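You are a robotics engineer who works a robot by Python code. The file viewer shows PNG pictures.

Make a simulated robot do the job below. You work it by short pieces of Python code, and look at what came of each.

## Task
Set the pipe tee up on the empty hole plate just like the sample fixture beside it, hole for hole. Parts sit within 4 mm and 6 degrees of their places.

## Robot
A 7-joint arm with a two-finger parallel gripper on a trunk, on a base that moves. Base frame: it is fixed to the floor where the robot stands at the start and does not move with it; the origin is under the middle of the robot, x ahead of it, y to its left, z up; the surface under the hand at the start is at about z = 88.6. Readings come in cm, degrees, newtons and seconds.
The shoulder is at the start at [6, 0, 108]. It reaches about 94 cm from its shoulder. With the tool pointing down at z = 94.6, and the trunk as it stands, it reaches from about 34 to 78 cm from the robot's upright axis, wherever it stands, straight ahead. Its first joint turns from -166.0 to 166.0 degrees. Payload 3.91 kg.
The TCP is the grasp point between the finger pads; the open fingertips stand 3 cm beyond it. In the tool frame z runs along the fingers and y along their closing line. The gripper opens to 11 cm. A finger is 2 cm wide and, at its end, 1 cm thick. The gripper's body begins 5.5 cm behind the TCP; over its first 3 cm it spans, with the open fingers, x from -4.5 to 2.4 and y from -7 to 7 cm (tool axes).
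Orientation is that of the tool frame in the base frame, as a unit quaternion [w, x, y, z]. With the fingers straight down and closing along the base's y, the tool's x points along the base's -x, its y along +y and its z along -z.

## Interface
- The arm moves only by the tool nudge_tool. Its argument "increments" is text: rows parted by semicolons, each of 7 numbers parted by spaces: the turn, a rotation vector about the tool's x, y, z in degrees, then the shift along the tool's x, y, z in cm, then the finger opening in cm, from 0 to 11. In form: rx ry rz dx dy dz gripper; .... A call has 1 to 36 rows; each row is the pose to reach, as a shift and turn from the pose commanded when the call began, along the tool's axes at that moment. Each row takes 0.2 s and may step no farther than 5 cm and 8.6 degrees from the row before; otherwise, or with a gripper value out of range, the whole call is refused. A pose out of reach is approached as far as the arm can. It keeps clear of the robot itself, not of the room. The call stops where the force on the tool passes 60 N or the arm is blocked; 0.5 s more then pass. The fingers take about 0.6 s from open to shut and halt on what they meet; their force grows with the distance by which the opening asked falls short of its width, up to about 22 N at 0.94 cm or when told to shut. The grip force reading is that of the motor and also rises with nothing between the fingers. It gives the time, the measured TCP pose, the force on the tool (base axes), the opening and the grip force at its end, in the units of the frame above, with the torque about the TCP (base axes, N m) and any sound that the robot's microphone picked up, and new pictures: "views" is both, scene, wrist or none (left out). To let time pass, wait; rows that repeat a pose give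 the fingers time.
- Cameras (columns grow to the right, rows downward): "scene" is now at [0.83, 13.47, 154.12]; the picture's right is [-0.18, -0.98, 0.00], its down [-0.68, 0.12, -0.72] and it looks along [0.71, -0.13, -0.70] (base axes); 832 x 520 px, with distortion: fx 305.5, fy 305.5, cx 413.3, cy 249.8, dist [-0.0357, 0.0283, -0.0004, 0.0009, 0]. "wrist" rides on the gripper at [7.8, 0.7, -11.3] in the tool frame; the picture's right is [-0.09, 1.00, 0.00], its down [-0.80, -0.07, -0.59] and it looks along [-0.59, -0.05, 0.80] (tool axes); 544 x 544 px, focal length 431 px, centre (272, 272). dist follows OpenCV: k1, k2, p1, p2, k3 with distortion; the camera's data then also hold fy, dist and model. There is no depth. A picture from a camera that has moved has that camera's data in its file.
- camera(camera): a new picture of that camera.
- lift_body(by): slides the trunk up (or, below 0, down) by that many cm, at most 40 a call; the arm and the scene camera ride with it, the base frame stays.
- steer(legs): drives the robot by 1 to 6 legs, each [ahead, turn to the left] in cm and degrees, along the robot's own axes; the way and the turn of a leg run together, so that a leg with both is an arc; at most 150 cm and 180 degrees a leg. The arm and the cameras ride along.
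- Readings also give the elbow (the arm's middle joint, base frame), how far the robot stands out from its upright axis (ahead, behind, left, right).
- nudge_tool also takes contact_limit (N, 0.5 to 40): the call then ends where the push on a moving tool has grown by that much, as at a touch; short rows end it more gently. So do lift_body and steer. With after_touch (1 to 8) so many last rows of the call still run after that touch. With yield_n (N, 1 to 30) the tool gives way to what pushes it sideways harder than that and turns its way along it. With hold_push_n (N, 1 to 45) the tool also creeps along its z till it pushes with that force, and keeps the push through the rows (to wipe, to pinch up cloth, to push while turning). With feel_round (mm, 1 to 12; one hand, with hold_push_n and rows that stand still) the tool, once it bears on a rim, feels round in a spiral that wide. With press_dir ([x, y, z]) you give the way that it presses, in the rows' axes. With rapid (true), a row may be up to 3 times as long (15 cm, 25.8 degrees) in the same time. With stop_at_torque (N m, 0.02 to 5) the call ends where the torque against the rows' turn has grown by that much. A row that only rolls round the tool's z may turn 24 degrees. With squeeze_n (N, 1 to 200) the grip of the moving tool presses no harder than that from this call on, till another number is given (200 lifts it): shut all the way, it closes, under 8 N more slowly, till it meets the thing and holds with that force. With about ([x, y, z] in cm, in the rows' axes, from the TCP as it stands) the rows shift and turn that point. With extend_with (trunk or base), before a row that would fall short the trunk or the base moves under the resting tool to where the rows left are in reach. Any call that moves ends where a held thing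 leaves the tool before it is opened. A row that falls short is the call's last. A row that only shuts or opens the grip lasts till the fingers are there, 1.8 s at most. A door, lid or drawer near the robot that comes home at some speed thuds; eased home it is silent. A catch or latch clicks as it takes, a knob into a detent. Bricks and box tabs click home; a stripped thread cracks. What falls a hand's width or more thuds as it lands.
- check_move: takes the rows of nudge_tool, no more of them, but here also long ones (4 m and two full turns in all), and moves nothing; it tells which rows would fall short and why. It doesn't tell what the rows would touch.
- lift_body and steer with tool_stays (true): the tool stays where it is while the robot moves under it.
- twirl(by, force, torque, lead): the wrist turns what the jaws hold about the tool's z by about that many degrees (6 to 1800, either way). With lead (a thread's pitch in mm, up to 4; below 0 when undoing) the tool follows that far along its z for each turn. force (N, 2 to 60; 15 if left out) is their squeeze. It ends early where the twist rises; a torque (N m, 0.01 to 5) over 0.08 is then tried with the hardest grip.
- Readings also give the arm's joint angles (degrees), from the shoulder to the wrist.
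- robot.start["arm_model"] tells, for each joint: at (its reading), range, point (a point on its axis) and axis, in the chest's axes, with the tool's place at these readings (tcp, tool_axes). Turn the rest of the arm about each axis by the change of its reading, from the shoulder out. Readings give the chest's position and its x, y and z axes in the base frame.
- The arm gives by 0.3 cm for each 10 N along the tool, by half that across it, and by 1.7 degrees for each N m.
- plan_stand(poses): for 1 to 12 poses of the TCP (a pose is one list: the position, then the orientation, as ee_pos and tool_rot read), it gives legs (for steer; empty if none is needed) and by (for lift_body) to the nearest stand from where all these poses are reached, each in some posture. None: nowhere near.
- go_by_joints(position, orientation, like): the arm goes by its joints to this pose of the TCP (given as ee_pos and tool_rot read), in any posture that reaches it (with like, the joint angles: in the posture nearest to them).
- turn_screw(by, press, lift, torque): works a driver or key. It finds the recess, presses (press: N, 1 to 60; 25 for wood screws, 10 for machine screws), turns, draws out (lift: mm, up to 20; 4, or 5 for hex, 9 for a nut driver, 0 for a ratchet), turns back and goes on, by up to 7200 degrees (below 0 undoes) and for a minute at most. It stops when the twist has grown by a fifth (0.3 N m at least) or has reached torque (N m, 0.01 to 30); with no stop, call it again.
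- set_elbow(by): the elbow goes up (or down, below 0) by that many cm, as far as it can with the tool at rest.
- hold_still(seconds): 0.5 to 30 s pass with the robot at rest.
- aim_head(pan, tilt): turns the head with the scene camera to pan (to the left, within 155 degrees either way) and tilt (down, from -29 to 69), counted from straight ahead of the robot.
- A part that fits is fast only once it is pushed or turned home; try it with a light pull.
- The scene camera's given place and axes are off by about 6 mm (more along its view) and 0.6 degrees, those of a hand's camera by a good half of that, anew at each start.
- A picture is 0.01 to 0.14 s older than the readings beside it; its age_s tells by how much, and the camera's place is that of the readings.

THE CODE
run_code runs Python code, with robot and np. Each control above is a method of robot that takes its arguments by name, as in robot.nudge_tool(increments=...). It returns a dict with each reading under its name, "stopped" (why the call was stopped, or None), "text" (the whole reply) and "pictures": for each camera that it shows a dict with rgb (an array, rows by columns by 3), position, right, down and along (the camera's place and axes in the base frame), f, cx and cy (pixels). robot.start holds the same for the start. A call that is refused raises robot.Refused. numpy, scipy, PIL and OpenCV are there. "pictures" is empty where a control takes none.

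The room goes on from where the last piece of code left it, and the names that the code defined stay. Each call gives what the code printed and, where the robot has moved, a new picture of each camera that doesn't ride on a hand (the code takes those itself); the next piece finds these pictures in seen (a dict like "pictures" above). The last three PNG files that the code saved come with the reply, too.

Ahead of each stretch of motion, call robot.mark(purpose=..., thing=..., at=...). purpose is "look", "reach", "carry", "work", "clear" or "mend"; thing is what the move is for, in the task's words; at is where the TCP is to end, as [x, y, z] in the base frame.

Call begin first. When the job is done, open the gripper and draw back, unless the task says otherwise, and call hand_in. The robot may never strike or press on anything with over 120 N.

Request:
begin()

```text
The code runs in /workdir/runs/start0.
clock: 0.0
ee_pos: [41.07, 2.46, 118.87]
tool_rot: [-0.001, 0.0, 1.0, 0.0]
force: [-0.5, 0.0, -0.4]
moment: [-0.01, 0.03, 0.03]
grip_width: 10.99
finger_force: 0.0
joint angles: [5.6, -4.8, 8.8, 112.0, 0.8, 72.7, 3.0]
elbow: [6.57, 0.53, 146.12]
trunk travel left (down, up): [-52.5, 8.5]
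robot x, y, heading: [0.23, -0.1, 0.3]
stands out: [45.6, 25.0, 25.8, 25.8]
chest position: [0.05, -0.09, 108.05]
chest axes: [[1.0, 0.0, 0.0], [0.0, 1.0, -0.0001], [0.0, 0.0001, 1.0]]
head pan, tilt: [-10.3, 44.1]
at 0 s; pictures: scene
```

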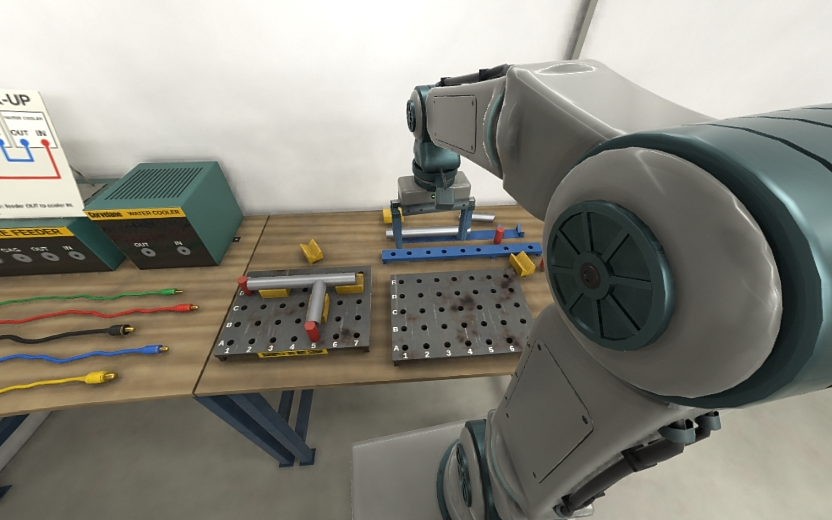

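```python
from PIL import Image
import cv2
print(robot.start.keys())
print(robot.start['arm_model'])
r=robot.camera(camera='wrist'); w=r['pictures']['wrist']
r2=robot.camera(camera='scene'); s=r2['pictures']['scene']
print({k:v for k,v in w.items() if k!='rgb'})
print({k:v for k,v in s.items() if k!='rgb'})
Image.fromarray(w['rgb']).resize((1088,1088),Image.LANCZOS).save('w0.png')
Image.fromarray(s['rgb']).crop((200,190,570,380)).resize((1480,760),Image.LANCZOS).save('s0.png')
W0,S0=w,s
```

```text
dict_keys(['stopped', 'text', 'clock', 'ee_pos', 'tool_rot', 'force', 'moment', 'grip_width', 'finger_force', 'joint angles', 'elbow', 'trunk travel left (down, up)', 'robot x, y, heading', 'stands out', 'chest position', 'chest axes', 'head pan, tilt', 'pictures', 'arm_model'])
{'at': [5.59, -4.77, 8.84, 112.02, 0.77, 72.69, 3.0], 'range': [[-164.0, 164.0], [-84.0, 118.0], [-147.0, 147.0], [2.0, 147.0], [-164.0, 164.0], [-115.0, 115.0], [-172.0, 172.0]], 'point': [[6.0, -0.01, -15.99], [6.0, -0.01, 0.01], [5.05, 0.08, 11.37], [6.61, 0.51, 38.19], [18.41, 1.18, 38.46], [41.1, 2.37, 31.38], [41.1, 2.37, 24.38]], 'axis': [[0.0, 0.0001, -1.0], [0.0973, 0.9953, 0.0001], [-0.0828, 0.008, 0.9965], [-0.0562, 0.9983, -0.0127], [0.9534, 0.0499, -0.2975], [-0.0522, 0.9986, 0.0001], [0.0, 0.0001, -1.0]], 'slides': [False, False, False, False, False, False, False], 'tcp': [41.1, 2.37, 10.88], 'tool_axes': [[-1.0, 0.0001, 0.0], [0.0001, 1.0, 0.0001], [0.0, 0.0001, -1.0]]}
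{'position': array([ 33.31,   3.09, 130.09]), 'right': array([0.0881, 0.9961, 0.0019]), 'down': array([ 0.8005, -0.0719,  0.595 ]), 'along': array([ 0.5928, -0.0508, -0.8037]), 'f': 430.8, 'cx': 272.0, 'cy': 272.0, 'age_s': 0.033}
{'position': array([  0.83,  13.47, 154.12]), 'right': array([-1.795e-01, -9.838e-01,  1.000e-04]), 'down': array([-0.6848,  0.1249, -0.7179]), 'along': array([ 0.7063, -0.1289, -0.6961]), 'f': 305.5, 'cx': 413.3, 'cy': 249.8, 'fy': 305.5, 'dist': array([-0.0357,  0.0283, -0.0004,  0.0009,  0.    ]), 'model': 'radial', 'age_s': 0.053}
at 0 s; pictures: w0.png, s0.png
```

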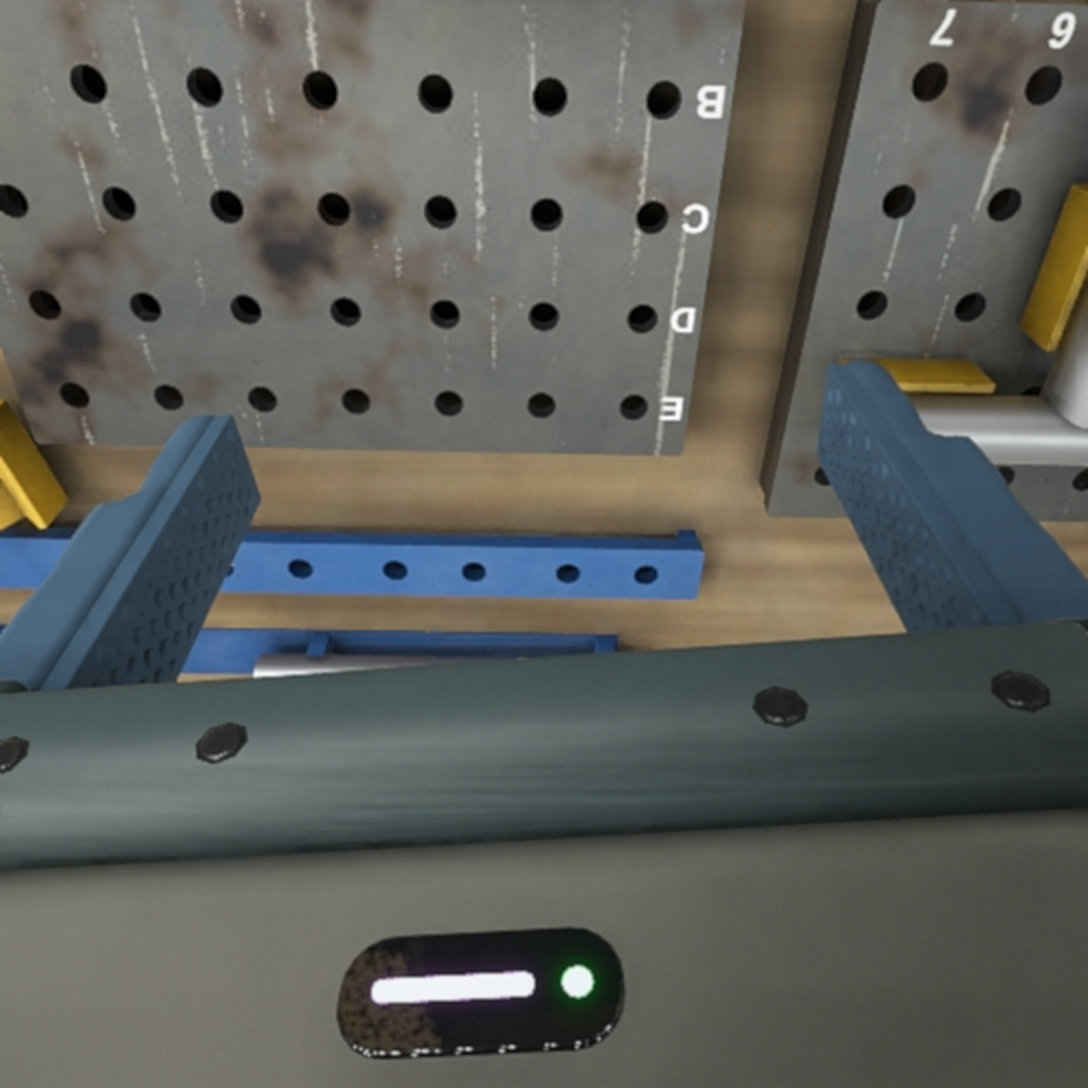

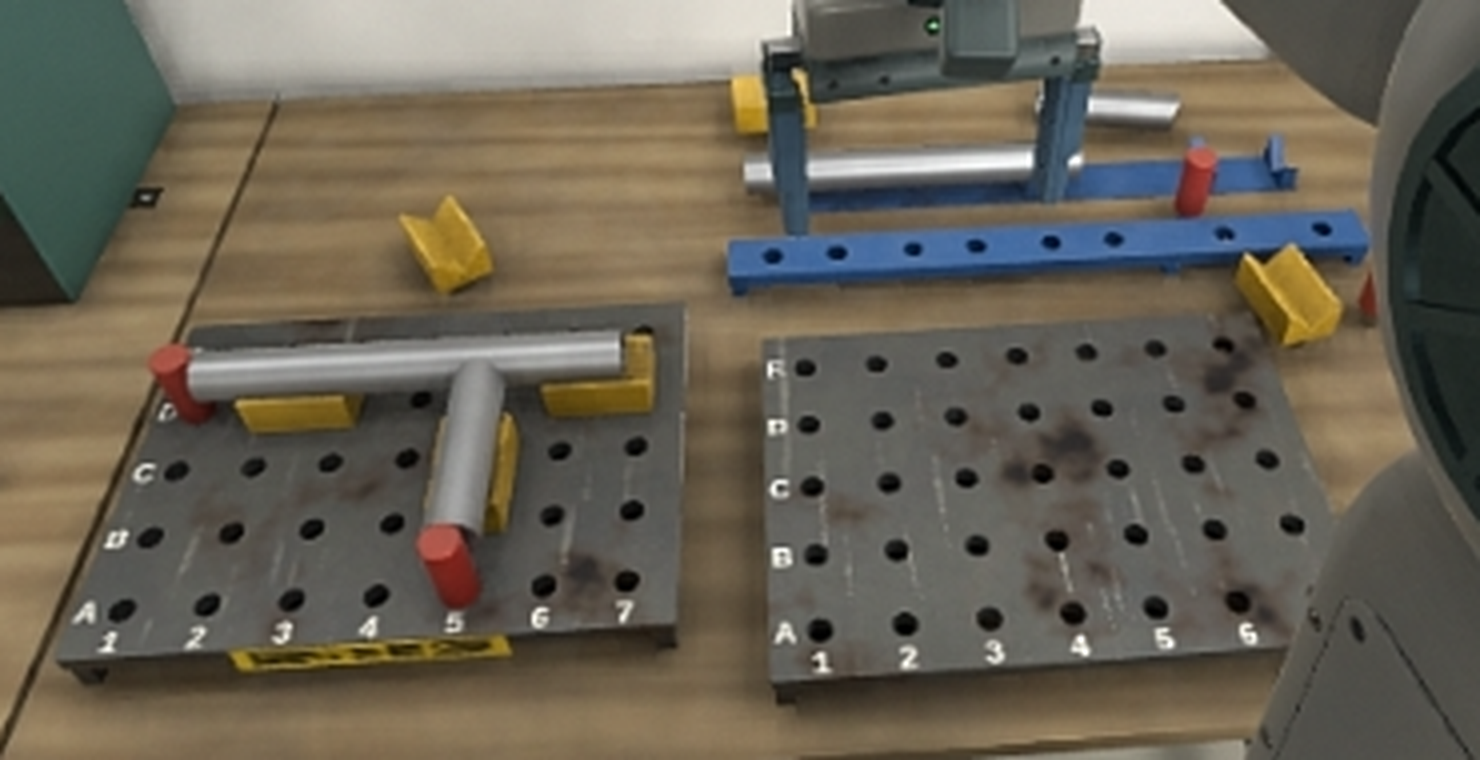

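```python
from scipy.spatial.transform import Rotation as Rot
from scipy.optimize import least_squares
def ray(c,u,v):
    if 'dist' in c:
        K=np.array([[c['f'],0,c['cx']],[0,c.get('fy',c['f']),c['cy']],[0,0,1]])
        p=cv2.undistortPoints(np.array([[[u,v]]],float),K,np.array(c['dist'],float))[0,0]
    else: p=[(u-c['cx'])/c['f'],(v-c['cy'])/c['f']]
    d=np.array(c['right'])*p[0]+np.array(c['down'])*p[1]+np.array(c['along'])
    return np.array(c['position'],float),d/np.linalg.norm(d)
def onz(c,u,v,z):
    o,d=ray(c,u,v); return o+d*(z-o[2])/d[2]
def proj(c,P):
    P=np.atleast_2d(P)-np.array(c['position'])
    z=P@np.array(c['along']); x=P@np.array(c['right'])/z; y=P@np.array(c['down'])/z
    if 'dist' in c:
        k1,k2,p1,p2,k3=c['dist']; r2=x*x+y*y; f=1+k1*r2+k2*r2**2+k3*r2**3
        x,y=x*f+2*p1*x*y+p2*(r2+2*x*x), y*f+p1*(r2+2*y*y)+2*p2*x*y
    return np.stack([c['f']*x+c['cx'],c['f']*y+c['cy']],1)
def tri(*obs):
    A=np.zeros((3,3));b=np.zeros(3)
    rs=[ray(*o) for o in obs]
    for o,d in rs:
        M=np.eye(3)-np.outer(d,d);A+=M;b+=M@o
    P=np.linalg.solve(A,b)
    return P,[round(float(np.linalg.norm(np.cross(P-o,d))),2) for o,d in rs]
def crop(c,box,k,name):
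    im=Image.fromarray(c['rgb']).crop(box); im=im.resize((im.width*k,im.height*k),Image.BICUBIC); im.save(name)
np.set_printoptions(precision=2,suppress=True)
sc=lambda x,y:(S0,200+x/4-.5+.125,190+y/4-.5+.125)
wc=lambda x,y:(W0,x/2-.25,y/2-.25)
for n,a,b in [('B1',(816,554),(663,100)),('E1',(805,368),(633,406)),('E7',(1222,345),(75,395)),('B6',(1214,529),(89,84)),('sA7',(626,581),(931,82)),('sC7',(636,446),(872,304)),('r1',(772,256),(646,574)),('r5',(1050,241),(300,568))]:
    print(n,*tri(sc(*a),wc(*b)))
crop(S0,(280,220,350,280),14,'a.png')
crop(S0,(470,200,560,290),12,'b.png')
crop(S0,(225,255,380,365),9,'c.png')
```

```text
B1 [40.74  8.16 88.18] [0.45, 0.45]
E1 [56.1   6.51 87.35] [0.49, 0.49]
E7 [ 50.67 -21.59  90.84] [0.38, 0.38]
B6 [ 37.55 -15.97  89.55] [0.36, 0.36]
sA7 [41.21 19.9  87.61] [0.39, 0.39]
sC7 [51.38 18.79 87.35] [0.41, 0.41]
r1 [70.63  7.17 84.3 ] [0.47, 0.47]
r5 [ 62.02 -12.81  91.47] [0.49, 0.49]
at 0 s; pictures: a.png, b.png, c.png
```

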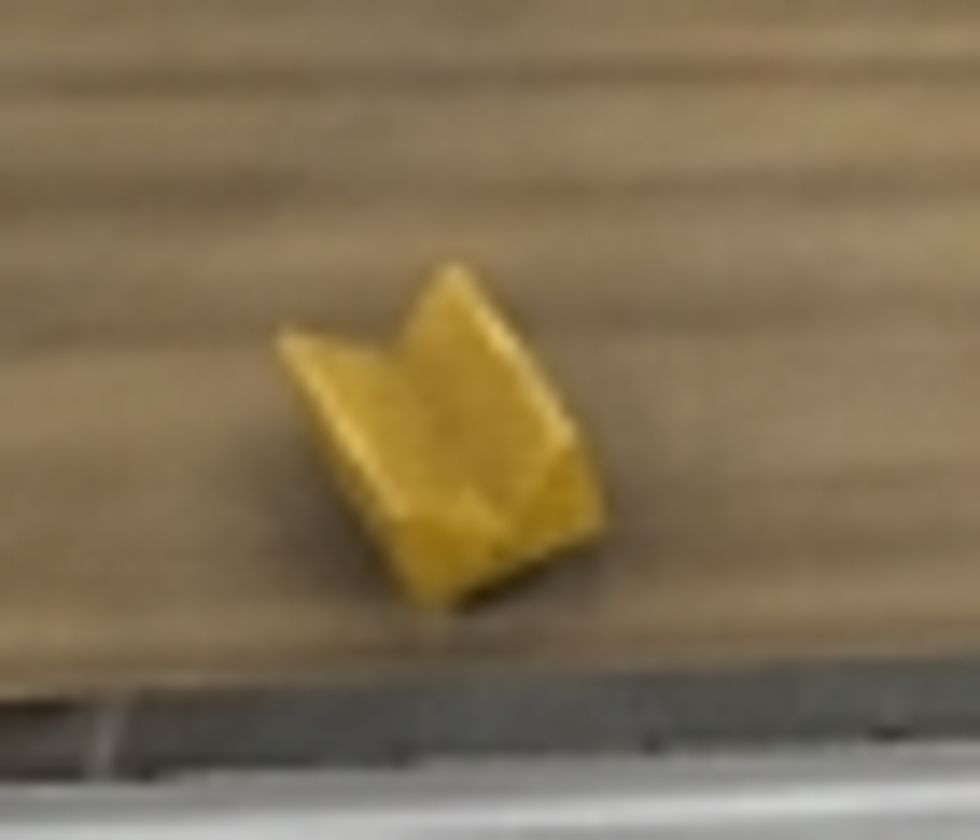

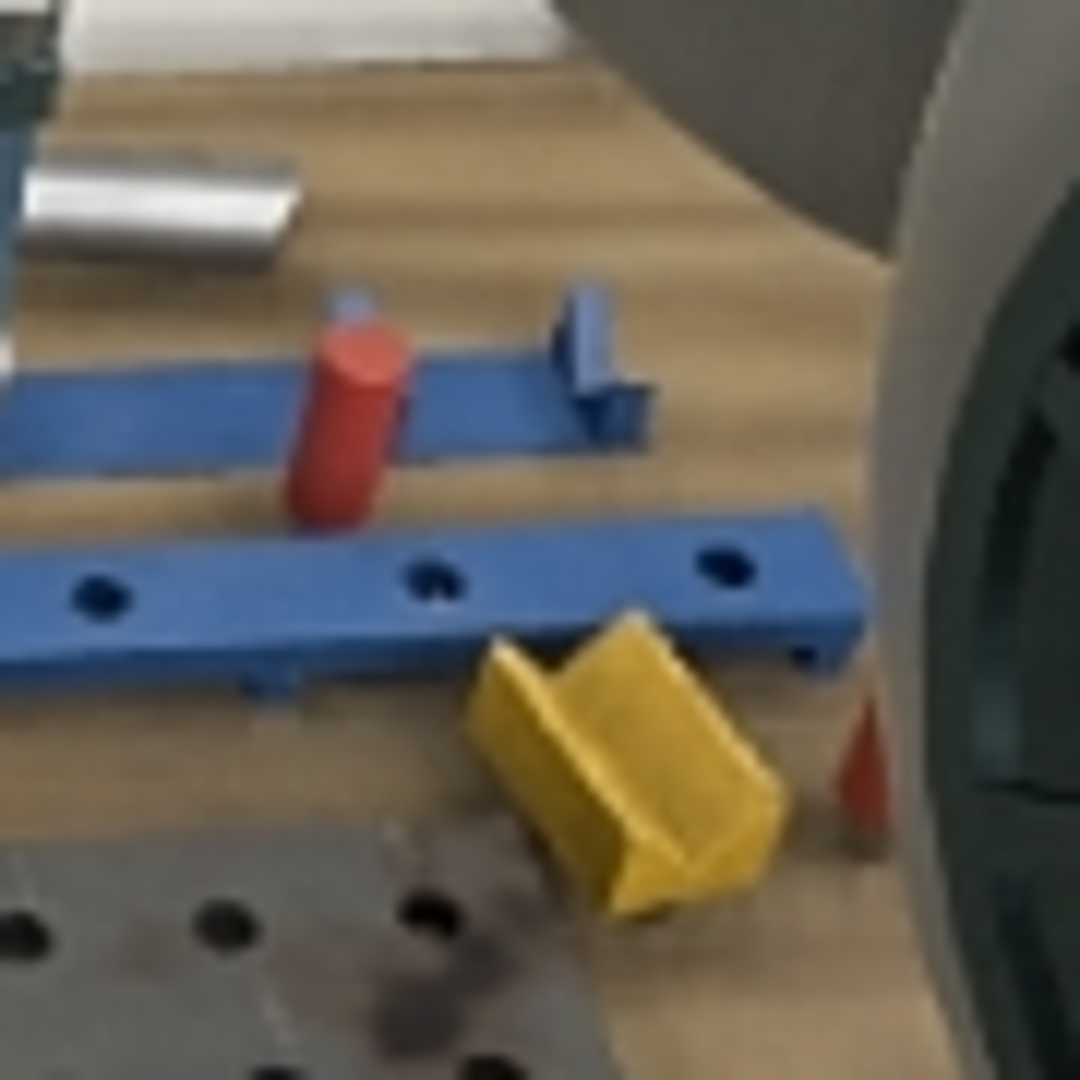

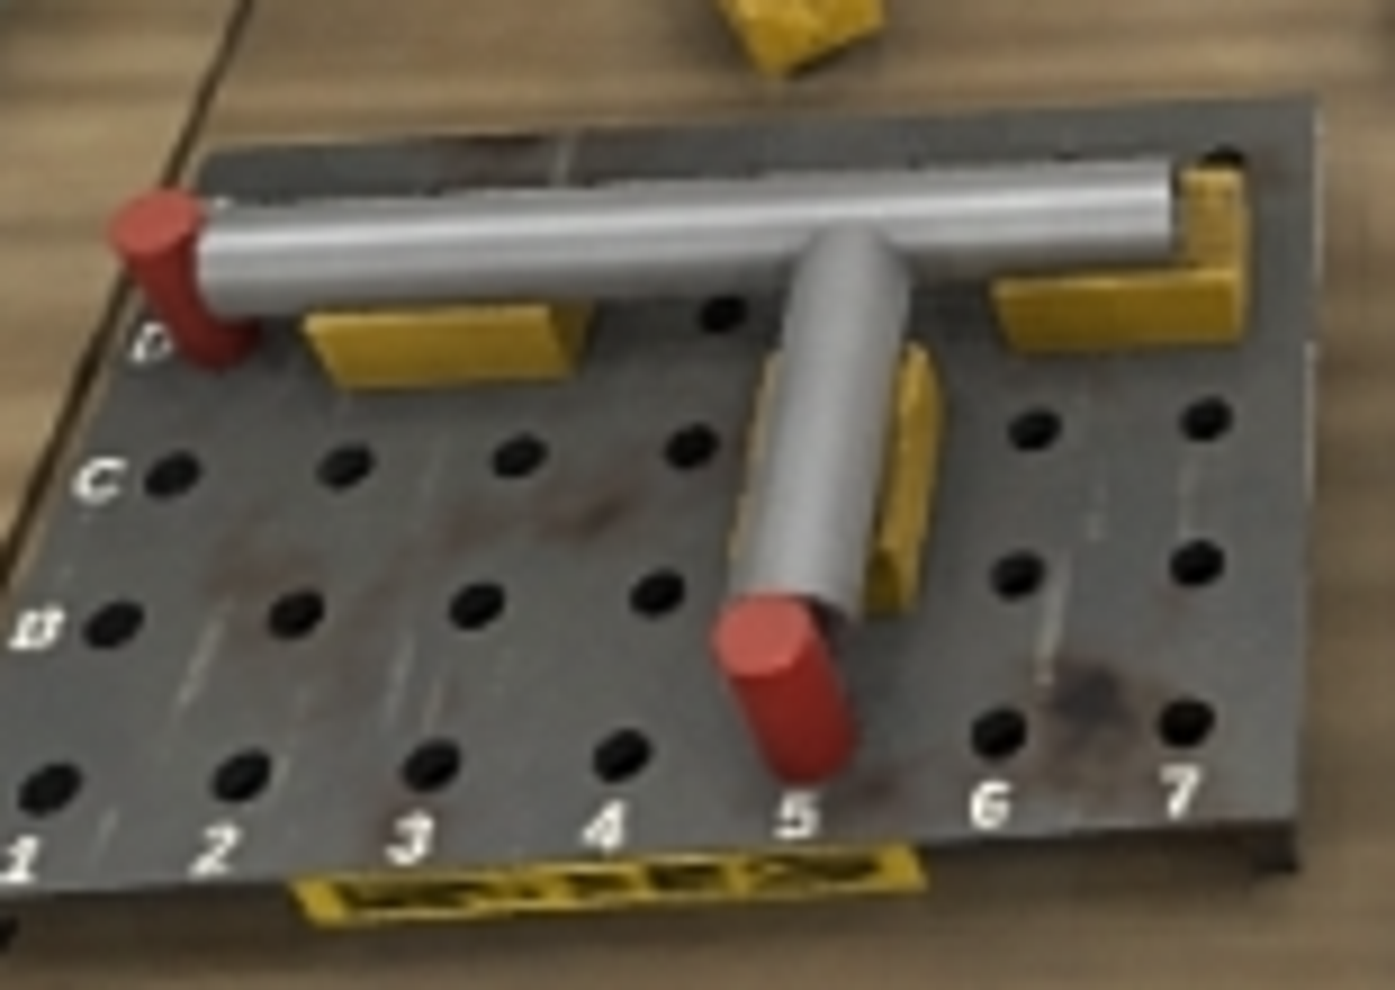

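```python
def blob(c,u,v,r=9,thr=None):
    g=c['rgb'].astype(float).mean(2)
    u0,v0=int(round(u)),int(round(v))
    x0,y0=max(u0-r,0),max(v0-r,0)
    p=g[y0:v0+r+1,x0:u0+r+1]
    bg=np.median(np.r_[p[0],p[-1],p[:,0],p[:,-1]]); lo=np.percentile(p,3)
    wgt=np.clip((bg*0.75+lo*0.25-p)/((bg-lo)*0.5),0,1)
    n,lab=cv2.connectedComponents((wgt>0.1).astype(np.uint8))
    l=lab[v0-y0,u0-x0]
    if l>0: wgt=wgt*(lab==l)
    Y,X=np.mgrid[:p.shape[0],:p.shape[1]]
    return (X*wgt).sum()/wgt.sum()+x0,(Y*wgt).sum()/wgt.sum()+y0,wgt.sum()
wE={'B':[(663,100),(550,96),(435,93),(320,90),(204,87),(89,84)],'C':[(652,216),(546,214),(440,212),(334,208),(227,206),(119,203)],'D':[(642,318),(543,316),(444,313),(345,311),(245,309),(145,306),(44,304)],'E':[(633,406),(541,405),(449,403),(356,401),(262,399),(168,397),(75,395)]}
sE={'A':[(819,630),(905,624),(988,618),(1072,612),(1155,607),(1238,601)],'B':[(816,554),(897,549),(977,545),(1057,540),(1135,534),(1214,529),(1291,524)],'C':[(812,486),(889,482),(966,478),(1042,473),(1117,468),(1192,464),(1267,459)],'D':[(808,424),(882,420),(956,416),(1029,412),(1101,408),(1174,404),(1244,400)],'E':[(805,368),(876,364),(946,360),(1016,356),(1086,352),(1155,348),(1222,345)]}
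def collect(D,conv,r):
    out=[]
    for k,l in D.items():
        for i,p in enumerate(l):
            if p is None: continue
            c,u,v=conv(*p); b=blob(c,u,v,r); out.append(('ABCDE'.index(k),i,b[0],b[1]))
    return np.array(out)
oW=collect(wE,wc,13); oS=collect(sE,sc,5)
def grid(p,i,j,pitch=5):
    a=np.radians(p[3]); ex=np.array([np.cos(a),np.sin(a),0]); ey=np.array([np.sin(a),-np.cos(a),0])
    return np.array(p[:3])+np.outer(i,ex)*pitch+np.outer(j,ey)*pitch
for c,o in((W0,oW),(S0,oS)):
    f=lambda p:(proj(c,grid(p,o[:,0],o[:,1]))-o[:,2:]).ravel()
    r=least_squares(f,[35,8,88,0]); print(r.x,np.std(r.fun))
sS={'A':[(121,610),(207,605),(291,600),(376,595),None,(543,586),(626,581)],'B':[(150,537),(231,533),(312,528),(392,523),None,(552,515),(632,510)],'C':[(176,470),(253,466),(330,462),(407,458),None,(560,451),(636,446)]}
oSs=collect(sS,sc,5)
f=lambda p:(proj(S0,grid(p,oSs[:,0],oSs[:,1]))-oSs[:,2:]).ravel()
r=least_squares(f,[35,48,88,0]); print(r.x,np.std(r.fun))
wS={'A':[None]*5+[(1043,85),(931,82)],'B':[None]*5+[(1004,203),(899,201)],'C':[None]*5+[(970,306),(872,304)]}
oWs=collect(wS,wc,13)
f=lambda p:(proj(W0,grid(p,oWs[:,0],oWs[:,1]))-oWs[:,2:]).ravel()
r=least_squares(f,[35,48,88,0]); print(r.x,np.std(r.fun))
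```

```text
[35.59  8.33 88.16 -6.6 ] 0.29738883166646846
[36.02  9.14 88.01 -6.27] 0.20029403651676195
[44.41 49.94 88.21 -6.3 ] 0.06458300459110129
[44.3  49.11 88.05 -6.55] 0.04828205873753632
at 0 s; pictures: none, as the robot has not moved
```

```python
def avg(cam,n=8):
    ps=[robot.camera(camera=cam)['pictures'][cam] for _ in range(n)]
    c=dict(ps[-1]); c['rgb']=np.mean([p['rgb'].astype(float) for p in ps],0).round().astype(np.uint8); return c
S0=avg('scene',10)
for n,p in [('plate foot sample',(678,645)),('plate foot',(780,700)),('V1 front',(447,293)),('V2',(770,130)),('V3',(1295,343)),('pin1',(1190,212)),('pin2',(1368,325)),('long L',(745,190)),('long R',(1083,175)),('short L',(1040,120)),('short R',(1172,125)),('wall',(900,78)),('edge',(900,750))]:
    print(n,[onz(*sc(*p),z) for z in (85,86,88)])
crop(S0,(370,195,550,270),8,'a.png')
crop(S0,(150,300,600,520),3,'b.png')
```

```text
plate foot sample [array([38.15, 17.59, 85.  ]), array([37.61, 17.53, 86.  ]), array([36.53, 17.41, 88.  ])]
plate foot [array([33.6 , 11.96, 85.  ]), array([33.13, 11.98, 86.  ]), array([32.18, 12.03, 88.  ])]
V1 front [array([70.9 , 33.08, 85.  ]), array([69.88, 32.79, 86.  ]), array([67.86, 32.23, 88.  ])]
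V2 [array([86.35,  5.59, 85.  ]), array([85.12,  5.7 , 86.  ]), array([82.64,  5.93, 88.  ])]
V3 [array([ 54.18, -29.85,  85.  ]), array([ 53.41, -29.22,  86.  ]), array([ 51.86, -27.97,  88.  ])]
pin1 [array([ 69.32, -27.47,  85.  ]), array([ 68.33, -26.87,  86.  ]), array([ 66.35, -25.69,  88.  ])]
pin2 [array([ 54.86, -36.14,  85.  ]), array([ 54.08, -35.42,  86.  ]), array([ 52.51, -33.99,  88.  ])]
long L [array([78.72,  8.73, 85.  ]), array([77.59,  8.8 , 86.  ]), array([75.34,  8.93, 88.  ])]
long R [array([ 75.43, -20.13,  85.  ]), array([ 74.35, -19.64,  86.  ]), array([ 72.19, -18.67,  88.  ])]
short L [array([ 83.4 , -18.65,  85.  ]), array([ 82.2 , -18.19,  86.  ]), array([ 79.81, -17.26,  88.  ])]
short R [array([ 80.58, -30.19,  85.  ]), array([ 79.43, -29.56,  86.  ]), array([ 77.12, -28.29,  88.  ])]
wall [array([91.87, -7.48, 85.  ]), array([90.55, -7.18, 86.  ]), array([87.91, -6.57, 88.  ])]
edge [array([29.43,  5.63, 85.  ]), array([29.02,  5.75, 86.  ]), array([28.19,  5.97, 88.  ])]
at 0 s; pictures: a.png, b.png
```

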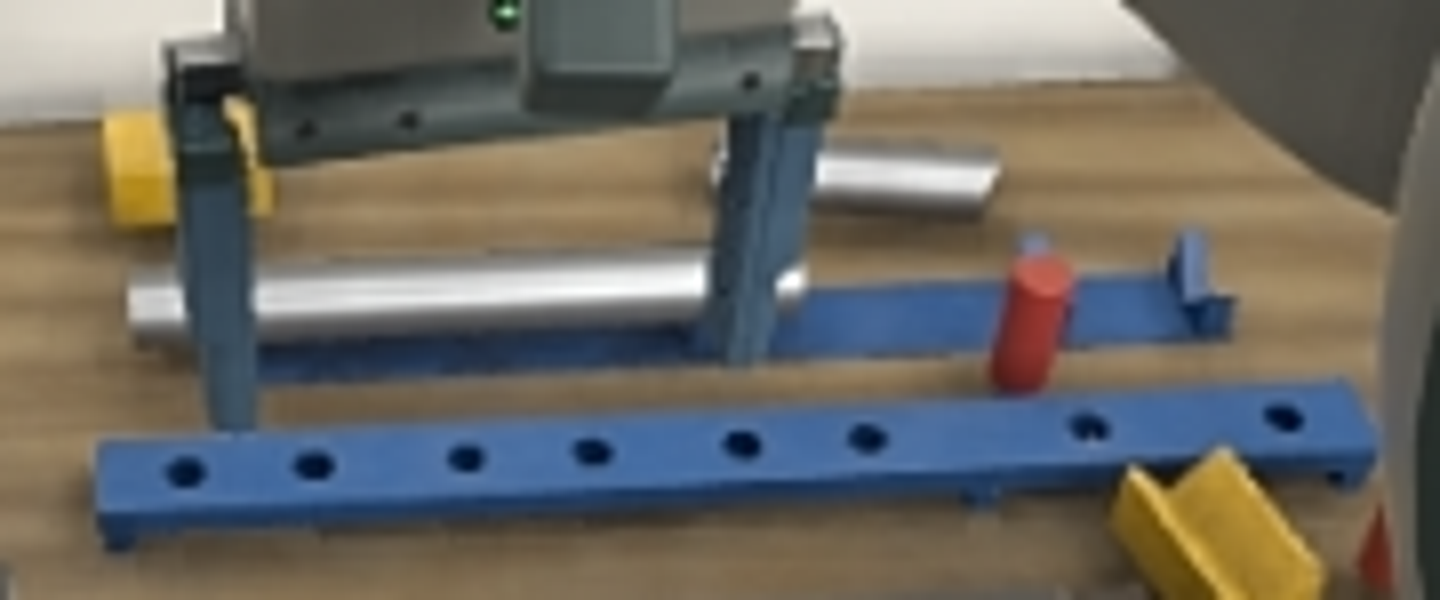

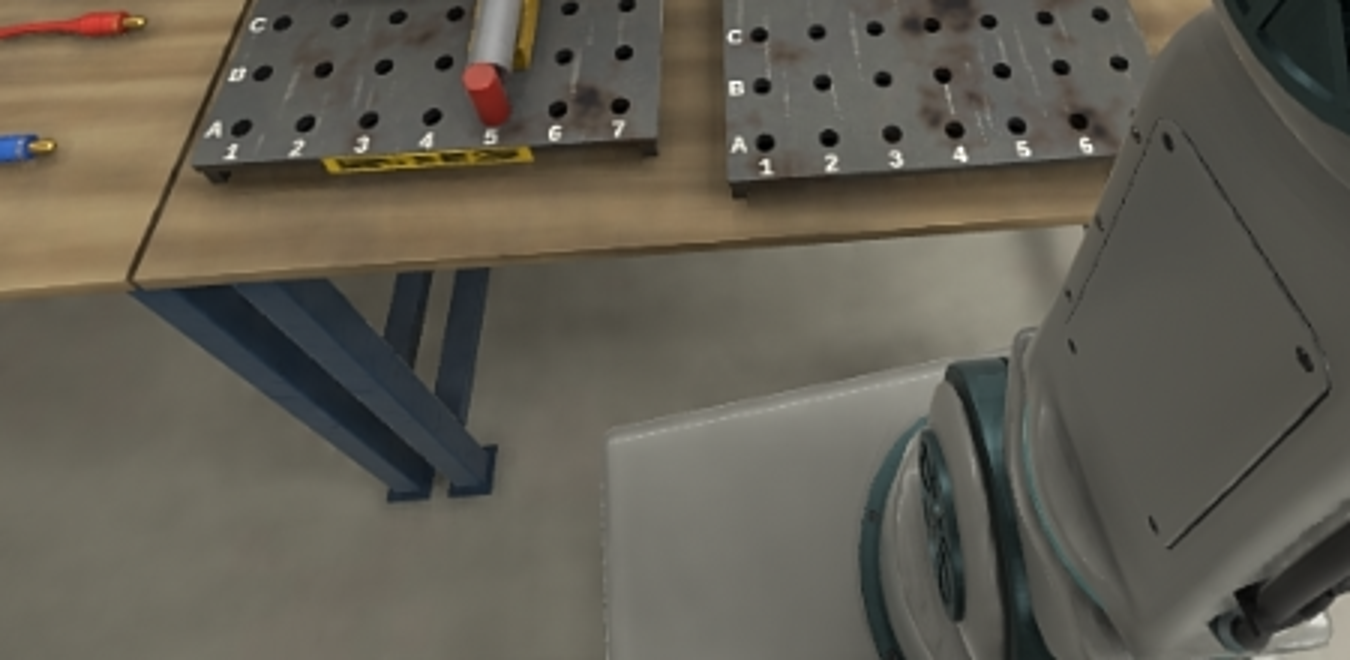

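```python
def cr(c,x0,y0,k): return lambda x,y:(c,x0+(x+.5)/k-.5,y0+(y+.5)/k-.5)
def toplate(P,p):
    a=np.radians(p[3]); d=np.array(P)-p[:3]
    return np.array([d[0]*np.cos(a)+d[1]*np.sin(a), d[0]*np.sin(a)-d[1]*np.cos(a), d[2]])
pS_s=np.array([44.41,49.94,88.21,-6.3])
cc=cr(S0,225,255,9)
for n,p,zs in [('V bl',(337,388),[0]),('V br',(572,376),[0]),('V tl',(305,318),[2,2.5,3]),('V tr',(547,307),[2,2.5,3]),('V67 bl',(1012,353),[0]),('V67 br',(1243,343),[0]),('V67 tr',(1245,268),[2,2.5,3]),('V67 far tr',(1243,172),[2,2.5,3]),('pinA5 top',(765,637),[4,5,6]),('pinD1 top',(160,225),[4,5,6]),('pipe R',(1172,200),[3,3.5,4])]:
    print(n,[toplate(onz(*cc(*p),88.21+z),pS_s) for z in zs])
ca=cr(S0,280,220,14)
for z in (89,90):
    Q=[onz(*ca(*p),z) for p in [(283,335),(395,520),(455,265),(580,445)]]
    print(z,Q,np.mean(Q,0),np.degrees(np.arctan2(*(Q[0]-Q[1]+Q[2]-Q[3])[1::-1])))
cb=cr(S0,470,200,12)
for z in (89,90):
    Q=[onz(*cb(*p),z) for p in [(498,643),(635,835),(637,615),(785,795)]]
    print(z,Q,np.mean(Q,0),np.degrees(np.arctan2(*(Q[0]-Q[1]+Q[2]-Q[3])[1::-1])))
print(onz(S0,353,444,92),onz(S0,353,444,85),onz(S0,353,444,70), onz(S0,465,420,92))
def Rdown(yaw): return Rot.from_euler('z',yaw,degrees=True)*Rot.from_quat([0,1,0,0])
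def q_of(R): q=R.as_quat(); return [float(q[3]),float(q[0]),float(q[1]),float(q[2])]
for P,yaw in [([72,34,90],40),([86,4,90],-90),([81,-24,88],80),([33.3,-11.5,93],0),([68,-27,91],0)]:
    print(P,robot.plan_stand(poses=[list(P)+q_of(Rdown(yaw))])['text'])
```

```text
V bl [array([12.91,  3.93,  0.  ])]
V br [array([12.9, 10.9,  0. ])]
V tl [array([14.01,  3.37,  2.  ]), array([13.59,  3.67,  2.5 ]), array([13.18,  3.96,  3.  ])]
V tr [array([13.95, 10.5 ,  2.  ]), array([13.54, 10.74,  2.5 ]), array([13.12, 10.98,  3.  ])]
V67 bl [array([12.89, 24.01,  0.  ])]
V67 br [array([12.8 , 30.94,  0.  ])]
V67 tr [array([14.05, 31.18,  2.  ]), array([13.64, 31.25,  2.5 ]), array([13.22, 31.33,  3.  ])]
V67 far tr [array([17.9 , 30.94,  2.  ]), array([17.46, 31.02,  2.5 ]), array([17.01, 31.09,  3.  ])]
pinA5 top [array([ 0.84, 19.61,  4.  ]), array([ 0.2 , 19.96,  5.  ]), array([-0.45, 20.31,  6.  ])]
pinD1 top [array([16.2 , -0.81,  4.  ]), array([15.3 , -0.13,  5.  ]), array([14.4 ,  0.54,  6.  ])]
pipe R [array([16.03, 29.  ,  3.  ]), array([15.59, 29.1 ,  3.5 ]), array([15.15, 29.2 ,  4.  ])]
89 [array([76.12, 36.05, 89.  ]), array([69.67, 33.17, 89.  ]), array([77.83, 32.35, 89.  ]), array([71.31, 29.31, 89.  ])] [73.73 32.72 89.  ] 24.49181030592335
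90 [array([74.97, 35.7 , 90.  ]), array([68.61, 32.87, 90.  ]), array([76.65, 32.06, 90.  ]), array([70.23, 29.07, 90.  ])] [72.61 32.42 90.  ] 24.49181030592333
89 [array([ 60.15, -27.52,  89.  ]), array([ 53.37, -28.12,  89.  ]), array([ 60.46, -31.44,  89.  ]), array([ 53.94, -32.29,  89.  ])] [ 56.98 -29.84  89.  ] 6.218447669266182
90 [array([ 59.24, -26.89,  90.  ]), array([ 52.57, -27.48,  90.  ]), array([ 59.55, -30.75,  90.  ]), array([ 53.12, -31.59,  90.  ])] [ 56.12 -29.18  90.  ] 6.218447669266201
[17.02 21.42 92.  ] [18.85 22.32 85.  ] [22.76 24.24 70.  ] [17.24  0.68 92.  ]
[72, 34, 90] legs: [[0.0, 76.0], [30.92, 0.0], [0.0, -76.0]]
by: 0.0
[86, 4, 90] legs: [[30.0, 0.0]]
by: -20.0
[81, -24, 88] legs: [[0.0, -18.4], [23.72, 0.0], [0.0, 18.4]]
by: -20.0
[33.3, -11.5, 93] legs: []
by: 0.0
[68, -27, 91] legs: [[7.5, 0.0]]
by: 0.0
at 0 s; pictures: scene
```

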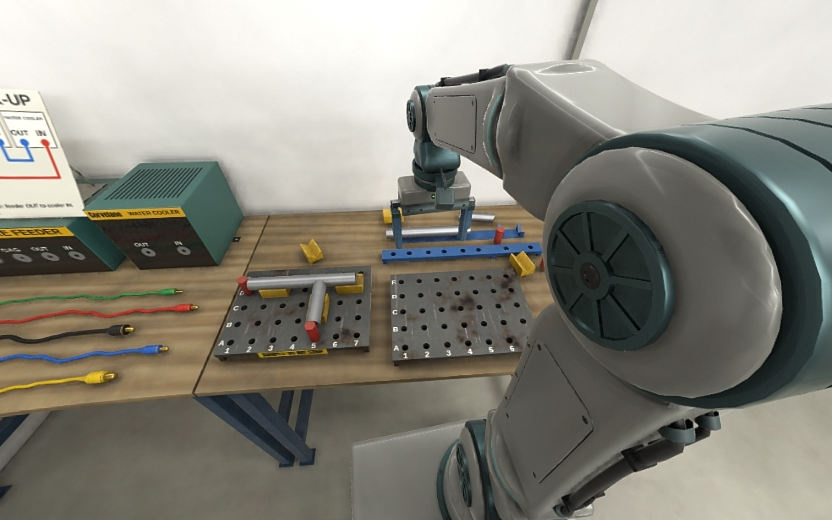

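```python
cb2=cr(S0,150,300,3)
pts=[(925,418),(895,445),(872,490),(860,550),(866,615),(878,655)]
for z in (58,70,75,80,85,90):
    Q=np.array([onz(*cb2(*p),z) for p in pts]); print(z,np.hypot(Q[:,0]-6.05,Q[:,1]+.09),onz(*cb2(608,432),z),onz(*cb2(940,358),z),onz(*cb2(606,650),z))
for p in [(130,280),(600,252),(1080,222)]: print(onz(*cb2(*p),85.2))
for p in [(388,500),(432,497),(447,497),(493,492)]: print(onz(*cb2(*p),0))
M=robot.start['arm_model']
ax=np.array(M['axis']);pt=np.array(M['point']);q0=np.array(M['at']);lim=np.array(M['range'])
def fk(q,chest=(0.05,-0.09,108.05),head=0):
    R=Rot.identity();t=np.zeros(3);J=[]
    for i in range(7):
        J.append(R.apply(pt[i])+t)
        Ri=Rot.from_rotvec(ax[i]/np.linalg.norm(ax[i])*np.radians(q[i]-q0[i]))
        t=R.apply(pt[i]-Ri.apply(pt[i]))+t; R=R*Ri
    H=Rot.from_euler('z',head,degrees=True)
    return H.apply(R.apply(M['tcp'])+t)+chest, H*R*Rot.from_matrix(np.array(M['tool_axes']).T), H.apply(np.array(J))+chest
for j4 in (2,10,20,30,40,112,130,140,147):
    q=q0.copy();q[3]=j4;J=fk(q)[2];print(j4,np.linalg.norm(J[5]-J[1]))
```

```text
58 [16.12 14.28 11.78  9.09  6.65  5.54] [26.   25.95 58.  ] [26.59 -5.82 58.  ] [10.84 26.69 58.  ]
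70 [13.26 12.01 10.32  8.6   7.14  6.51] [22.86 24.39 70.  ] [23.37 -3.42 70.  ] [ 9.59 25.04 70.  ]
75 [12.14 11.16  9.83  8.52  7.41  6.94] [21.55 23.74 75.  ] [22.03 -2.41 75.  ] [ 9.07 24.35 75.  ]
80 [11.08 10.39  9.41  8.5   7.72  7.38] [20.24 23.1  80.  ] [20.69 -1.41 80.  ] [ 8.55 23.66 80.  ]
85 [10.09  9.71  9.09  8.55  8.06  7.83] [18.93 22.45 85.  ] [19.35 -0.4  85.  ] [ 8.03 22.97 85.  ]
90 [9.22 9.14 8.88 8.68 8.43 8.29] [17.62 21.8  90.  ] [18.01  0.6  90.  ] [ 7.51 22.29 90.  ]
[34.87 56.63 85.2 ]
[30.87 22.52 85.2 ]
[ 26.57 -13.71  85.2 ]
[38.31 64.27  0.  ]
[37.56 58.22 -0.  ]
[37.18 56.14  0.  ]
[36.62 49.79  0.  ]
2 73.1244021481826
10 73.38419109680552
20 73.20701371719083
30 72.4736185806918
40 71.18961599293209
112 47.145255230279695
130 37.79019044944167
140 32.18391820280573
147 28.11749823010612
at 0 s; pictures: none, as the robot has not moved
```

```python
from scipy.spatial.transform import Slerp
from scipy.interpolate import PchipInterpolator
ST={'r':robot.start,'g':11.0}
LOG=[]
def R_of(q): return Rot.from_quat([q[1],q[2],q[3],q[0]])
def cur(): r=ST['r']; return np.array(r['ee_pos'],float),R_of(r['tool_rot'])
def rows_for(wps,vmax=3.6,wmax=7.0,ease=True,start=None,tail=0):
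    # wps: list of (P,R,g)
    P0,R0=start or cur()
    Ps=[P0]+[np.array(w[0],float) for w in wps]; Rs=[R0]+[w[1] for w in wps]; gs=[ST['g']]+[w[2] for w in wps]
    d=[max(np.linalg.norm(Ps[i+1]-Ps[i])/vmax,np.degrees((Rs[i].inv()*Rs[i+1]).magnitude())/wmax,1e-3) for i in range(len(wps))]
    s=np.r_[0,np.cumsum(d)]
    fP=PchipInterpolator(s,np.array(Ps)) if len(wps)>1 else (lambda t:Ps[0]+(Ps[1]-Ps[0])*t/s[-1])
    fR=Slerp(s,Rot.concatenate(Rs))
    n=max(int(np.ceil(s[-1]))+(2 if ease else 0),1)
    while True:
        w=np.ones(n)
        if ease and n>=4: w[0]=w[-1]=0.35; w[1]=w[-2]=0.75
        t=np.minimum(np.cumsum(w)/w.sum()*s[-1],s[-1])
        PP=np.array([fP(x) for x in t]); RR=fR(t)
        dp=np.linalg.norm(np.diff(np.vstack([P0,PP]),axis=0),axis=1).max()
        RA=Rot.concatenate([R0,RR]); dr=np.degrees((RA[:-1].inv()*RA[1:]).magnitude()).max()
        if dp<4.8 and dr<8.3: break
        n+=1
    rows=[list((R0.inv()*RR[i]).as_rotvec(degrees=True))+list(R0.inv().apply(PP[i]-P0))+[float(np.interp(t[i],s,gs))] for i in range(n)]
    rows+= [rows[-1]]*tail
    return rows
def fmt(rows): return '; '.join(' '.join('%.3f'%x for x in r) for r in rows)
def show(r):
    print({k:r.get(k) for k in ('stopped','clock','ee_pos','force','moment','grip_width','finger_force','joint angles','chest position')}, 'rpy',(R_of(r['tool_rot'])*Rot.from_quat([0,1,0,0]).inv()).as_euler('xyz',degrees=True))
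def move(wps,views='none',vmax=3.6,wmax=7.0,ease=True,tail=0,start=None,**kw):
    rows=rows_for(wps,vmax,wmax,ease,start,tail)
    r=robot.nudge_tool(increments=fmt(rows),views=views,**kw); ST['r']=r; ST['g']=wps[-1][2]; show(r)
    extra=[l for l in r['text'].split('\n') if any(k in l for k in('sound','short','heard','click','thud','felt'))]
    if extra: print(extra)
    return r
def check(wps,**k): print(robot.check_move(increments=fmt(rows_for(wps,**k)))['text'])
def snap(name,n=4,k=2):
    c=avg('wrist',n); c['tcp'],c['R']=cur(); PIC[name]=c
    Image.fromarray(c['rgb']).resize((544*k,544*k),Image.BICUBIC).save(name+'.png'); return c
PIC={}
W0['tcp']=np.array(robot.start['ee_pos']);W0['R']=R_of(robot.start['tool_rot']);PIC['w0']=W0
wp=[([46,27,109],Rdown(12),8)]
check(wp)
robot.mark(purpose='reach',thing='V-block behind the sample, passing over the sample',at=[46,27,109])
r=move(wp)
print(r['text'])
snap('w1')
```

```text
every row is in reach
{'stopped': None, 'clock': 2.7, 'ee_pos': [46.11, 26.82, 109.01], 'force': [-1.0, 0.9, 0.4], 'moment': [0.02, 0.01, 0.0], 'grip_width': 8.03, 'finger_force': 0.0, 'joint angles': [-15.9, 19.8, 22.7, 99.7, -8.6, 62.3, 29.5], 'chest position': [0.05, -0.08, 108.05]} rpy [-0.11  0.01 11.93]
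clock: 2.7
ee_pos: [46.11, 26.82, 109.01]
tool_rot: [0.0, -0.104, 0.995, -0.001]
force: [-1.0, 0.9, 0.4]
moment: [0.02, 0.01, 0.0]
grip_width: 8.03
finger_force: 0.0
joint angles: [-15.9, 19.8, 22.7, 99.7, -8.6, 62.3, 29.5]
elbow: [20.97, 5.64, 142.63]
joints allow a turn about the tool's z of: [150.0, -250.0]
trunk travel left (down, up): [-52.5, 8.5]
robot x, y, heading: [0.23, -0.1, 0.3]
stands out: [51.8, 25.0, 33.0, 25.8]
chest position: [0.05, -0.08, 108.05]
chest axes: [[1.0, 0.0, 0.0], [0.0, 1.0, -0.0002], [0.0, 0.0002, 1.0]]
head pan, tilt: [-10.3, 44.1]
at 3 s; pictures: scene, w1.png
```

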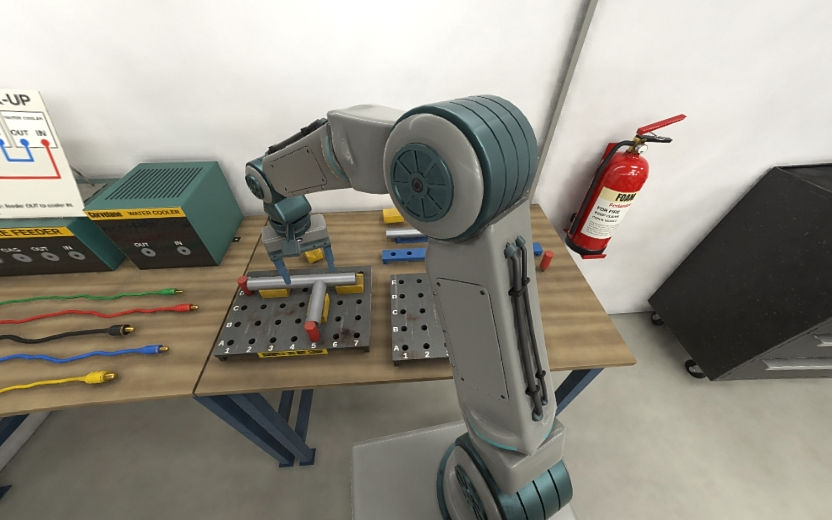

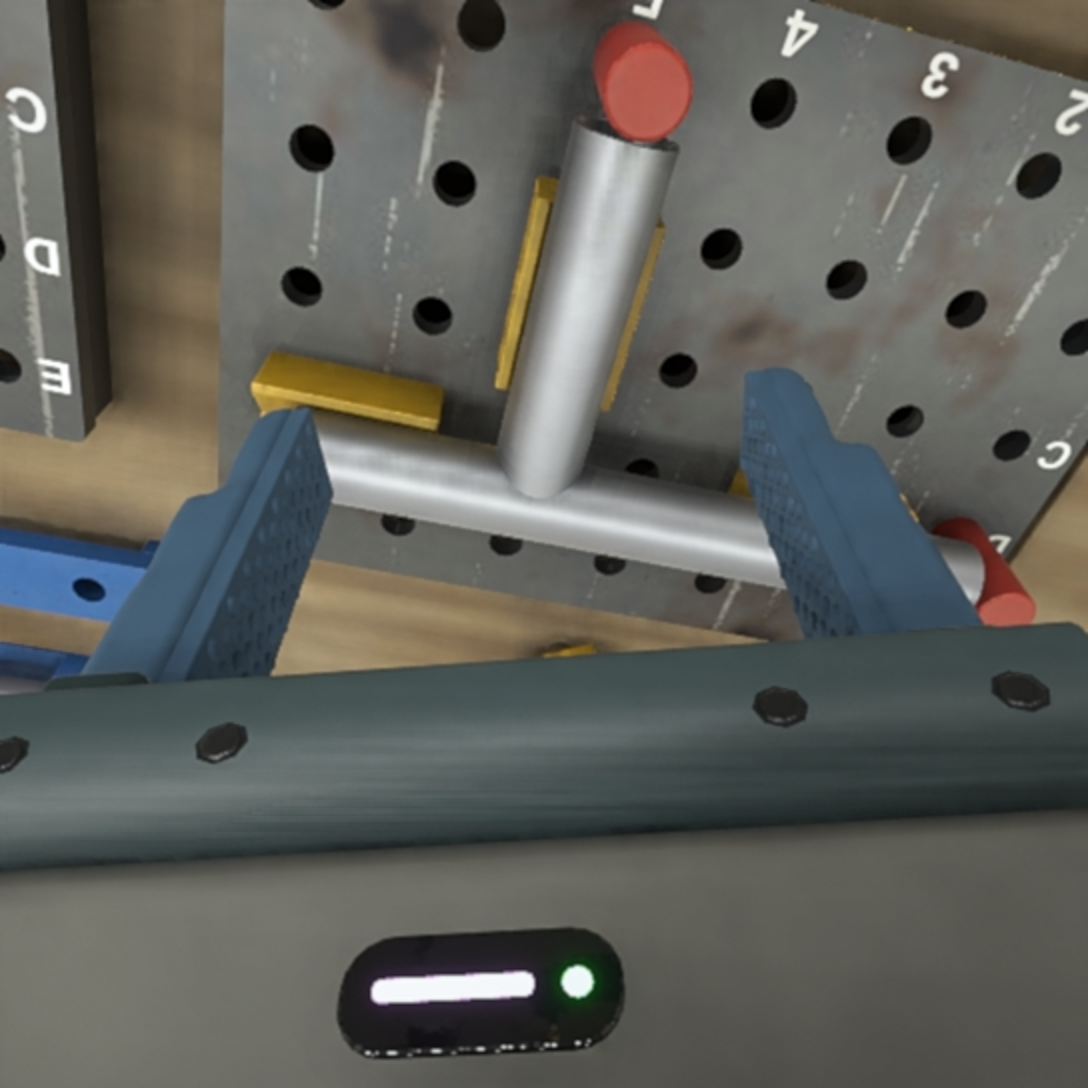

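```python
S1=avg('scene',10)
print(onz(S1,612,315,0),onz(S1,650,311,0),onz(S1,538,204,85.2),onz(S1,636,363,85.2),onz(S1,270,215,85.2))
crop(PIC['w1'],(220,0,360,290),4,'a.png')
crop(S1,(370,195,440,270),14,'b.png')
crop(S1,(520,230,570,285),16,'c.png')
```

```text
[  80.68 -121.95    0.  ] [  79.07 -146.43    0.  ] [ 87.09 -51.13  85.2 ] [ 23.52 -44.09  85.2 ] [98.48 49.63 85.2 ]
at 3 s; pictures: a.png, b.png, c.png
```

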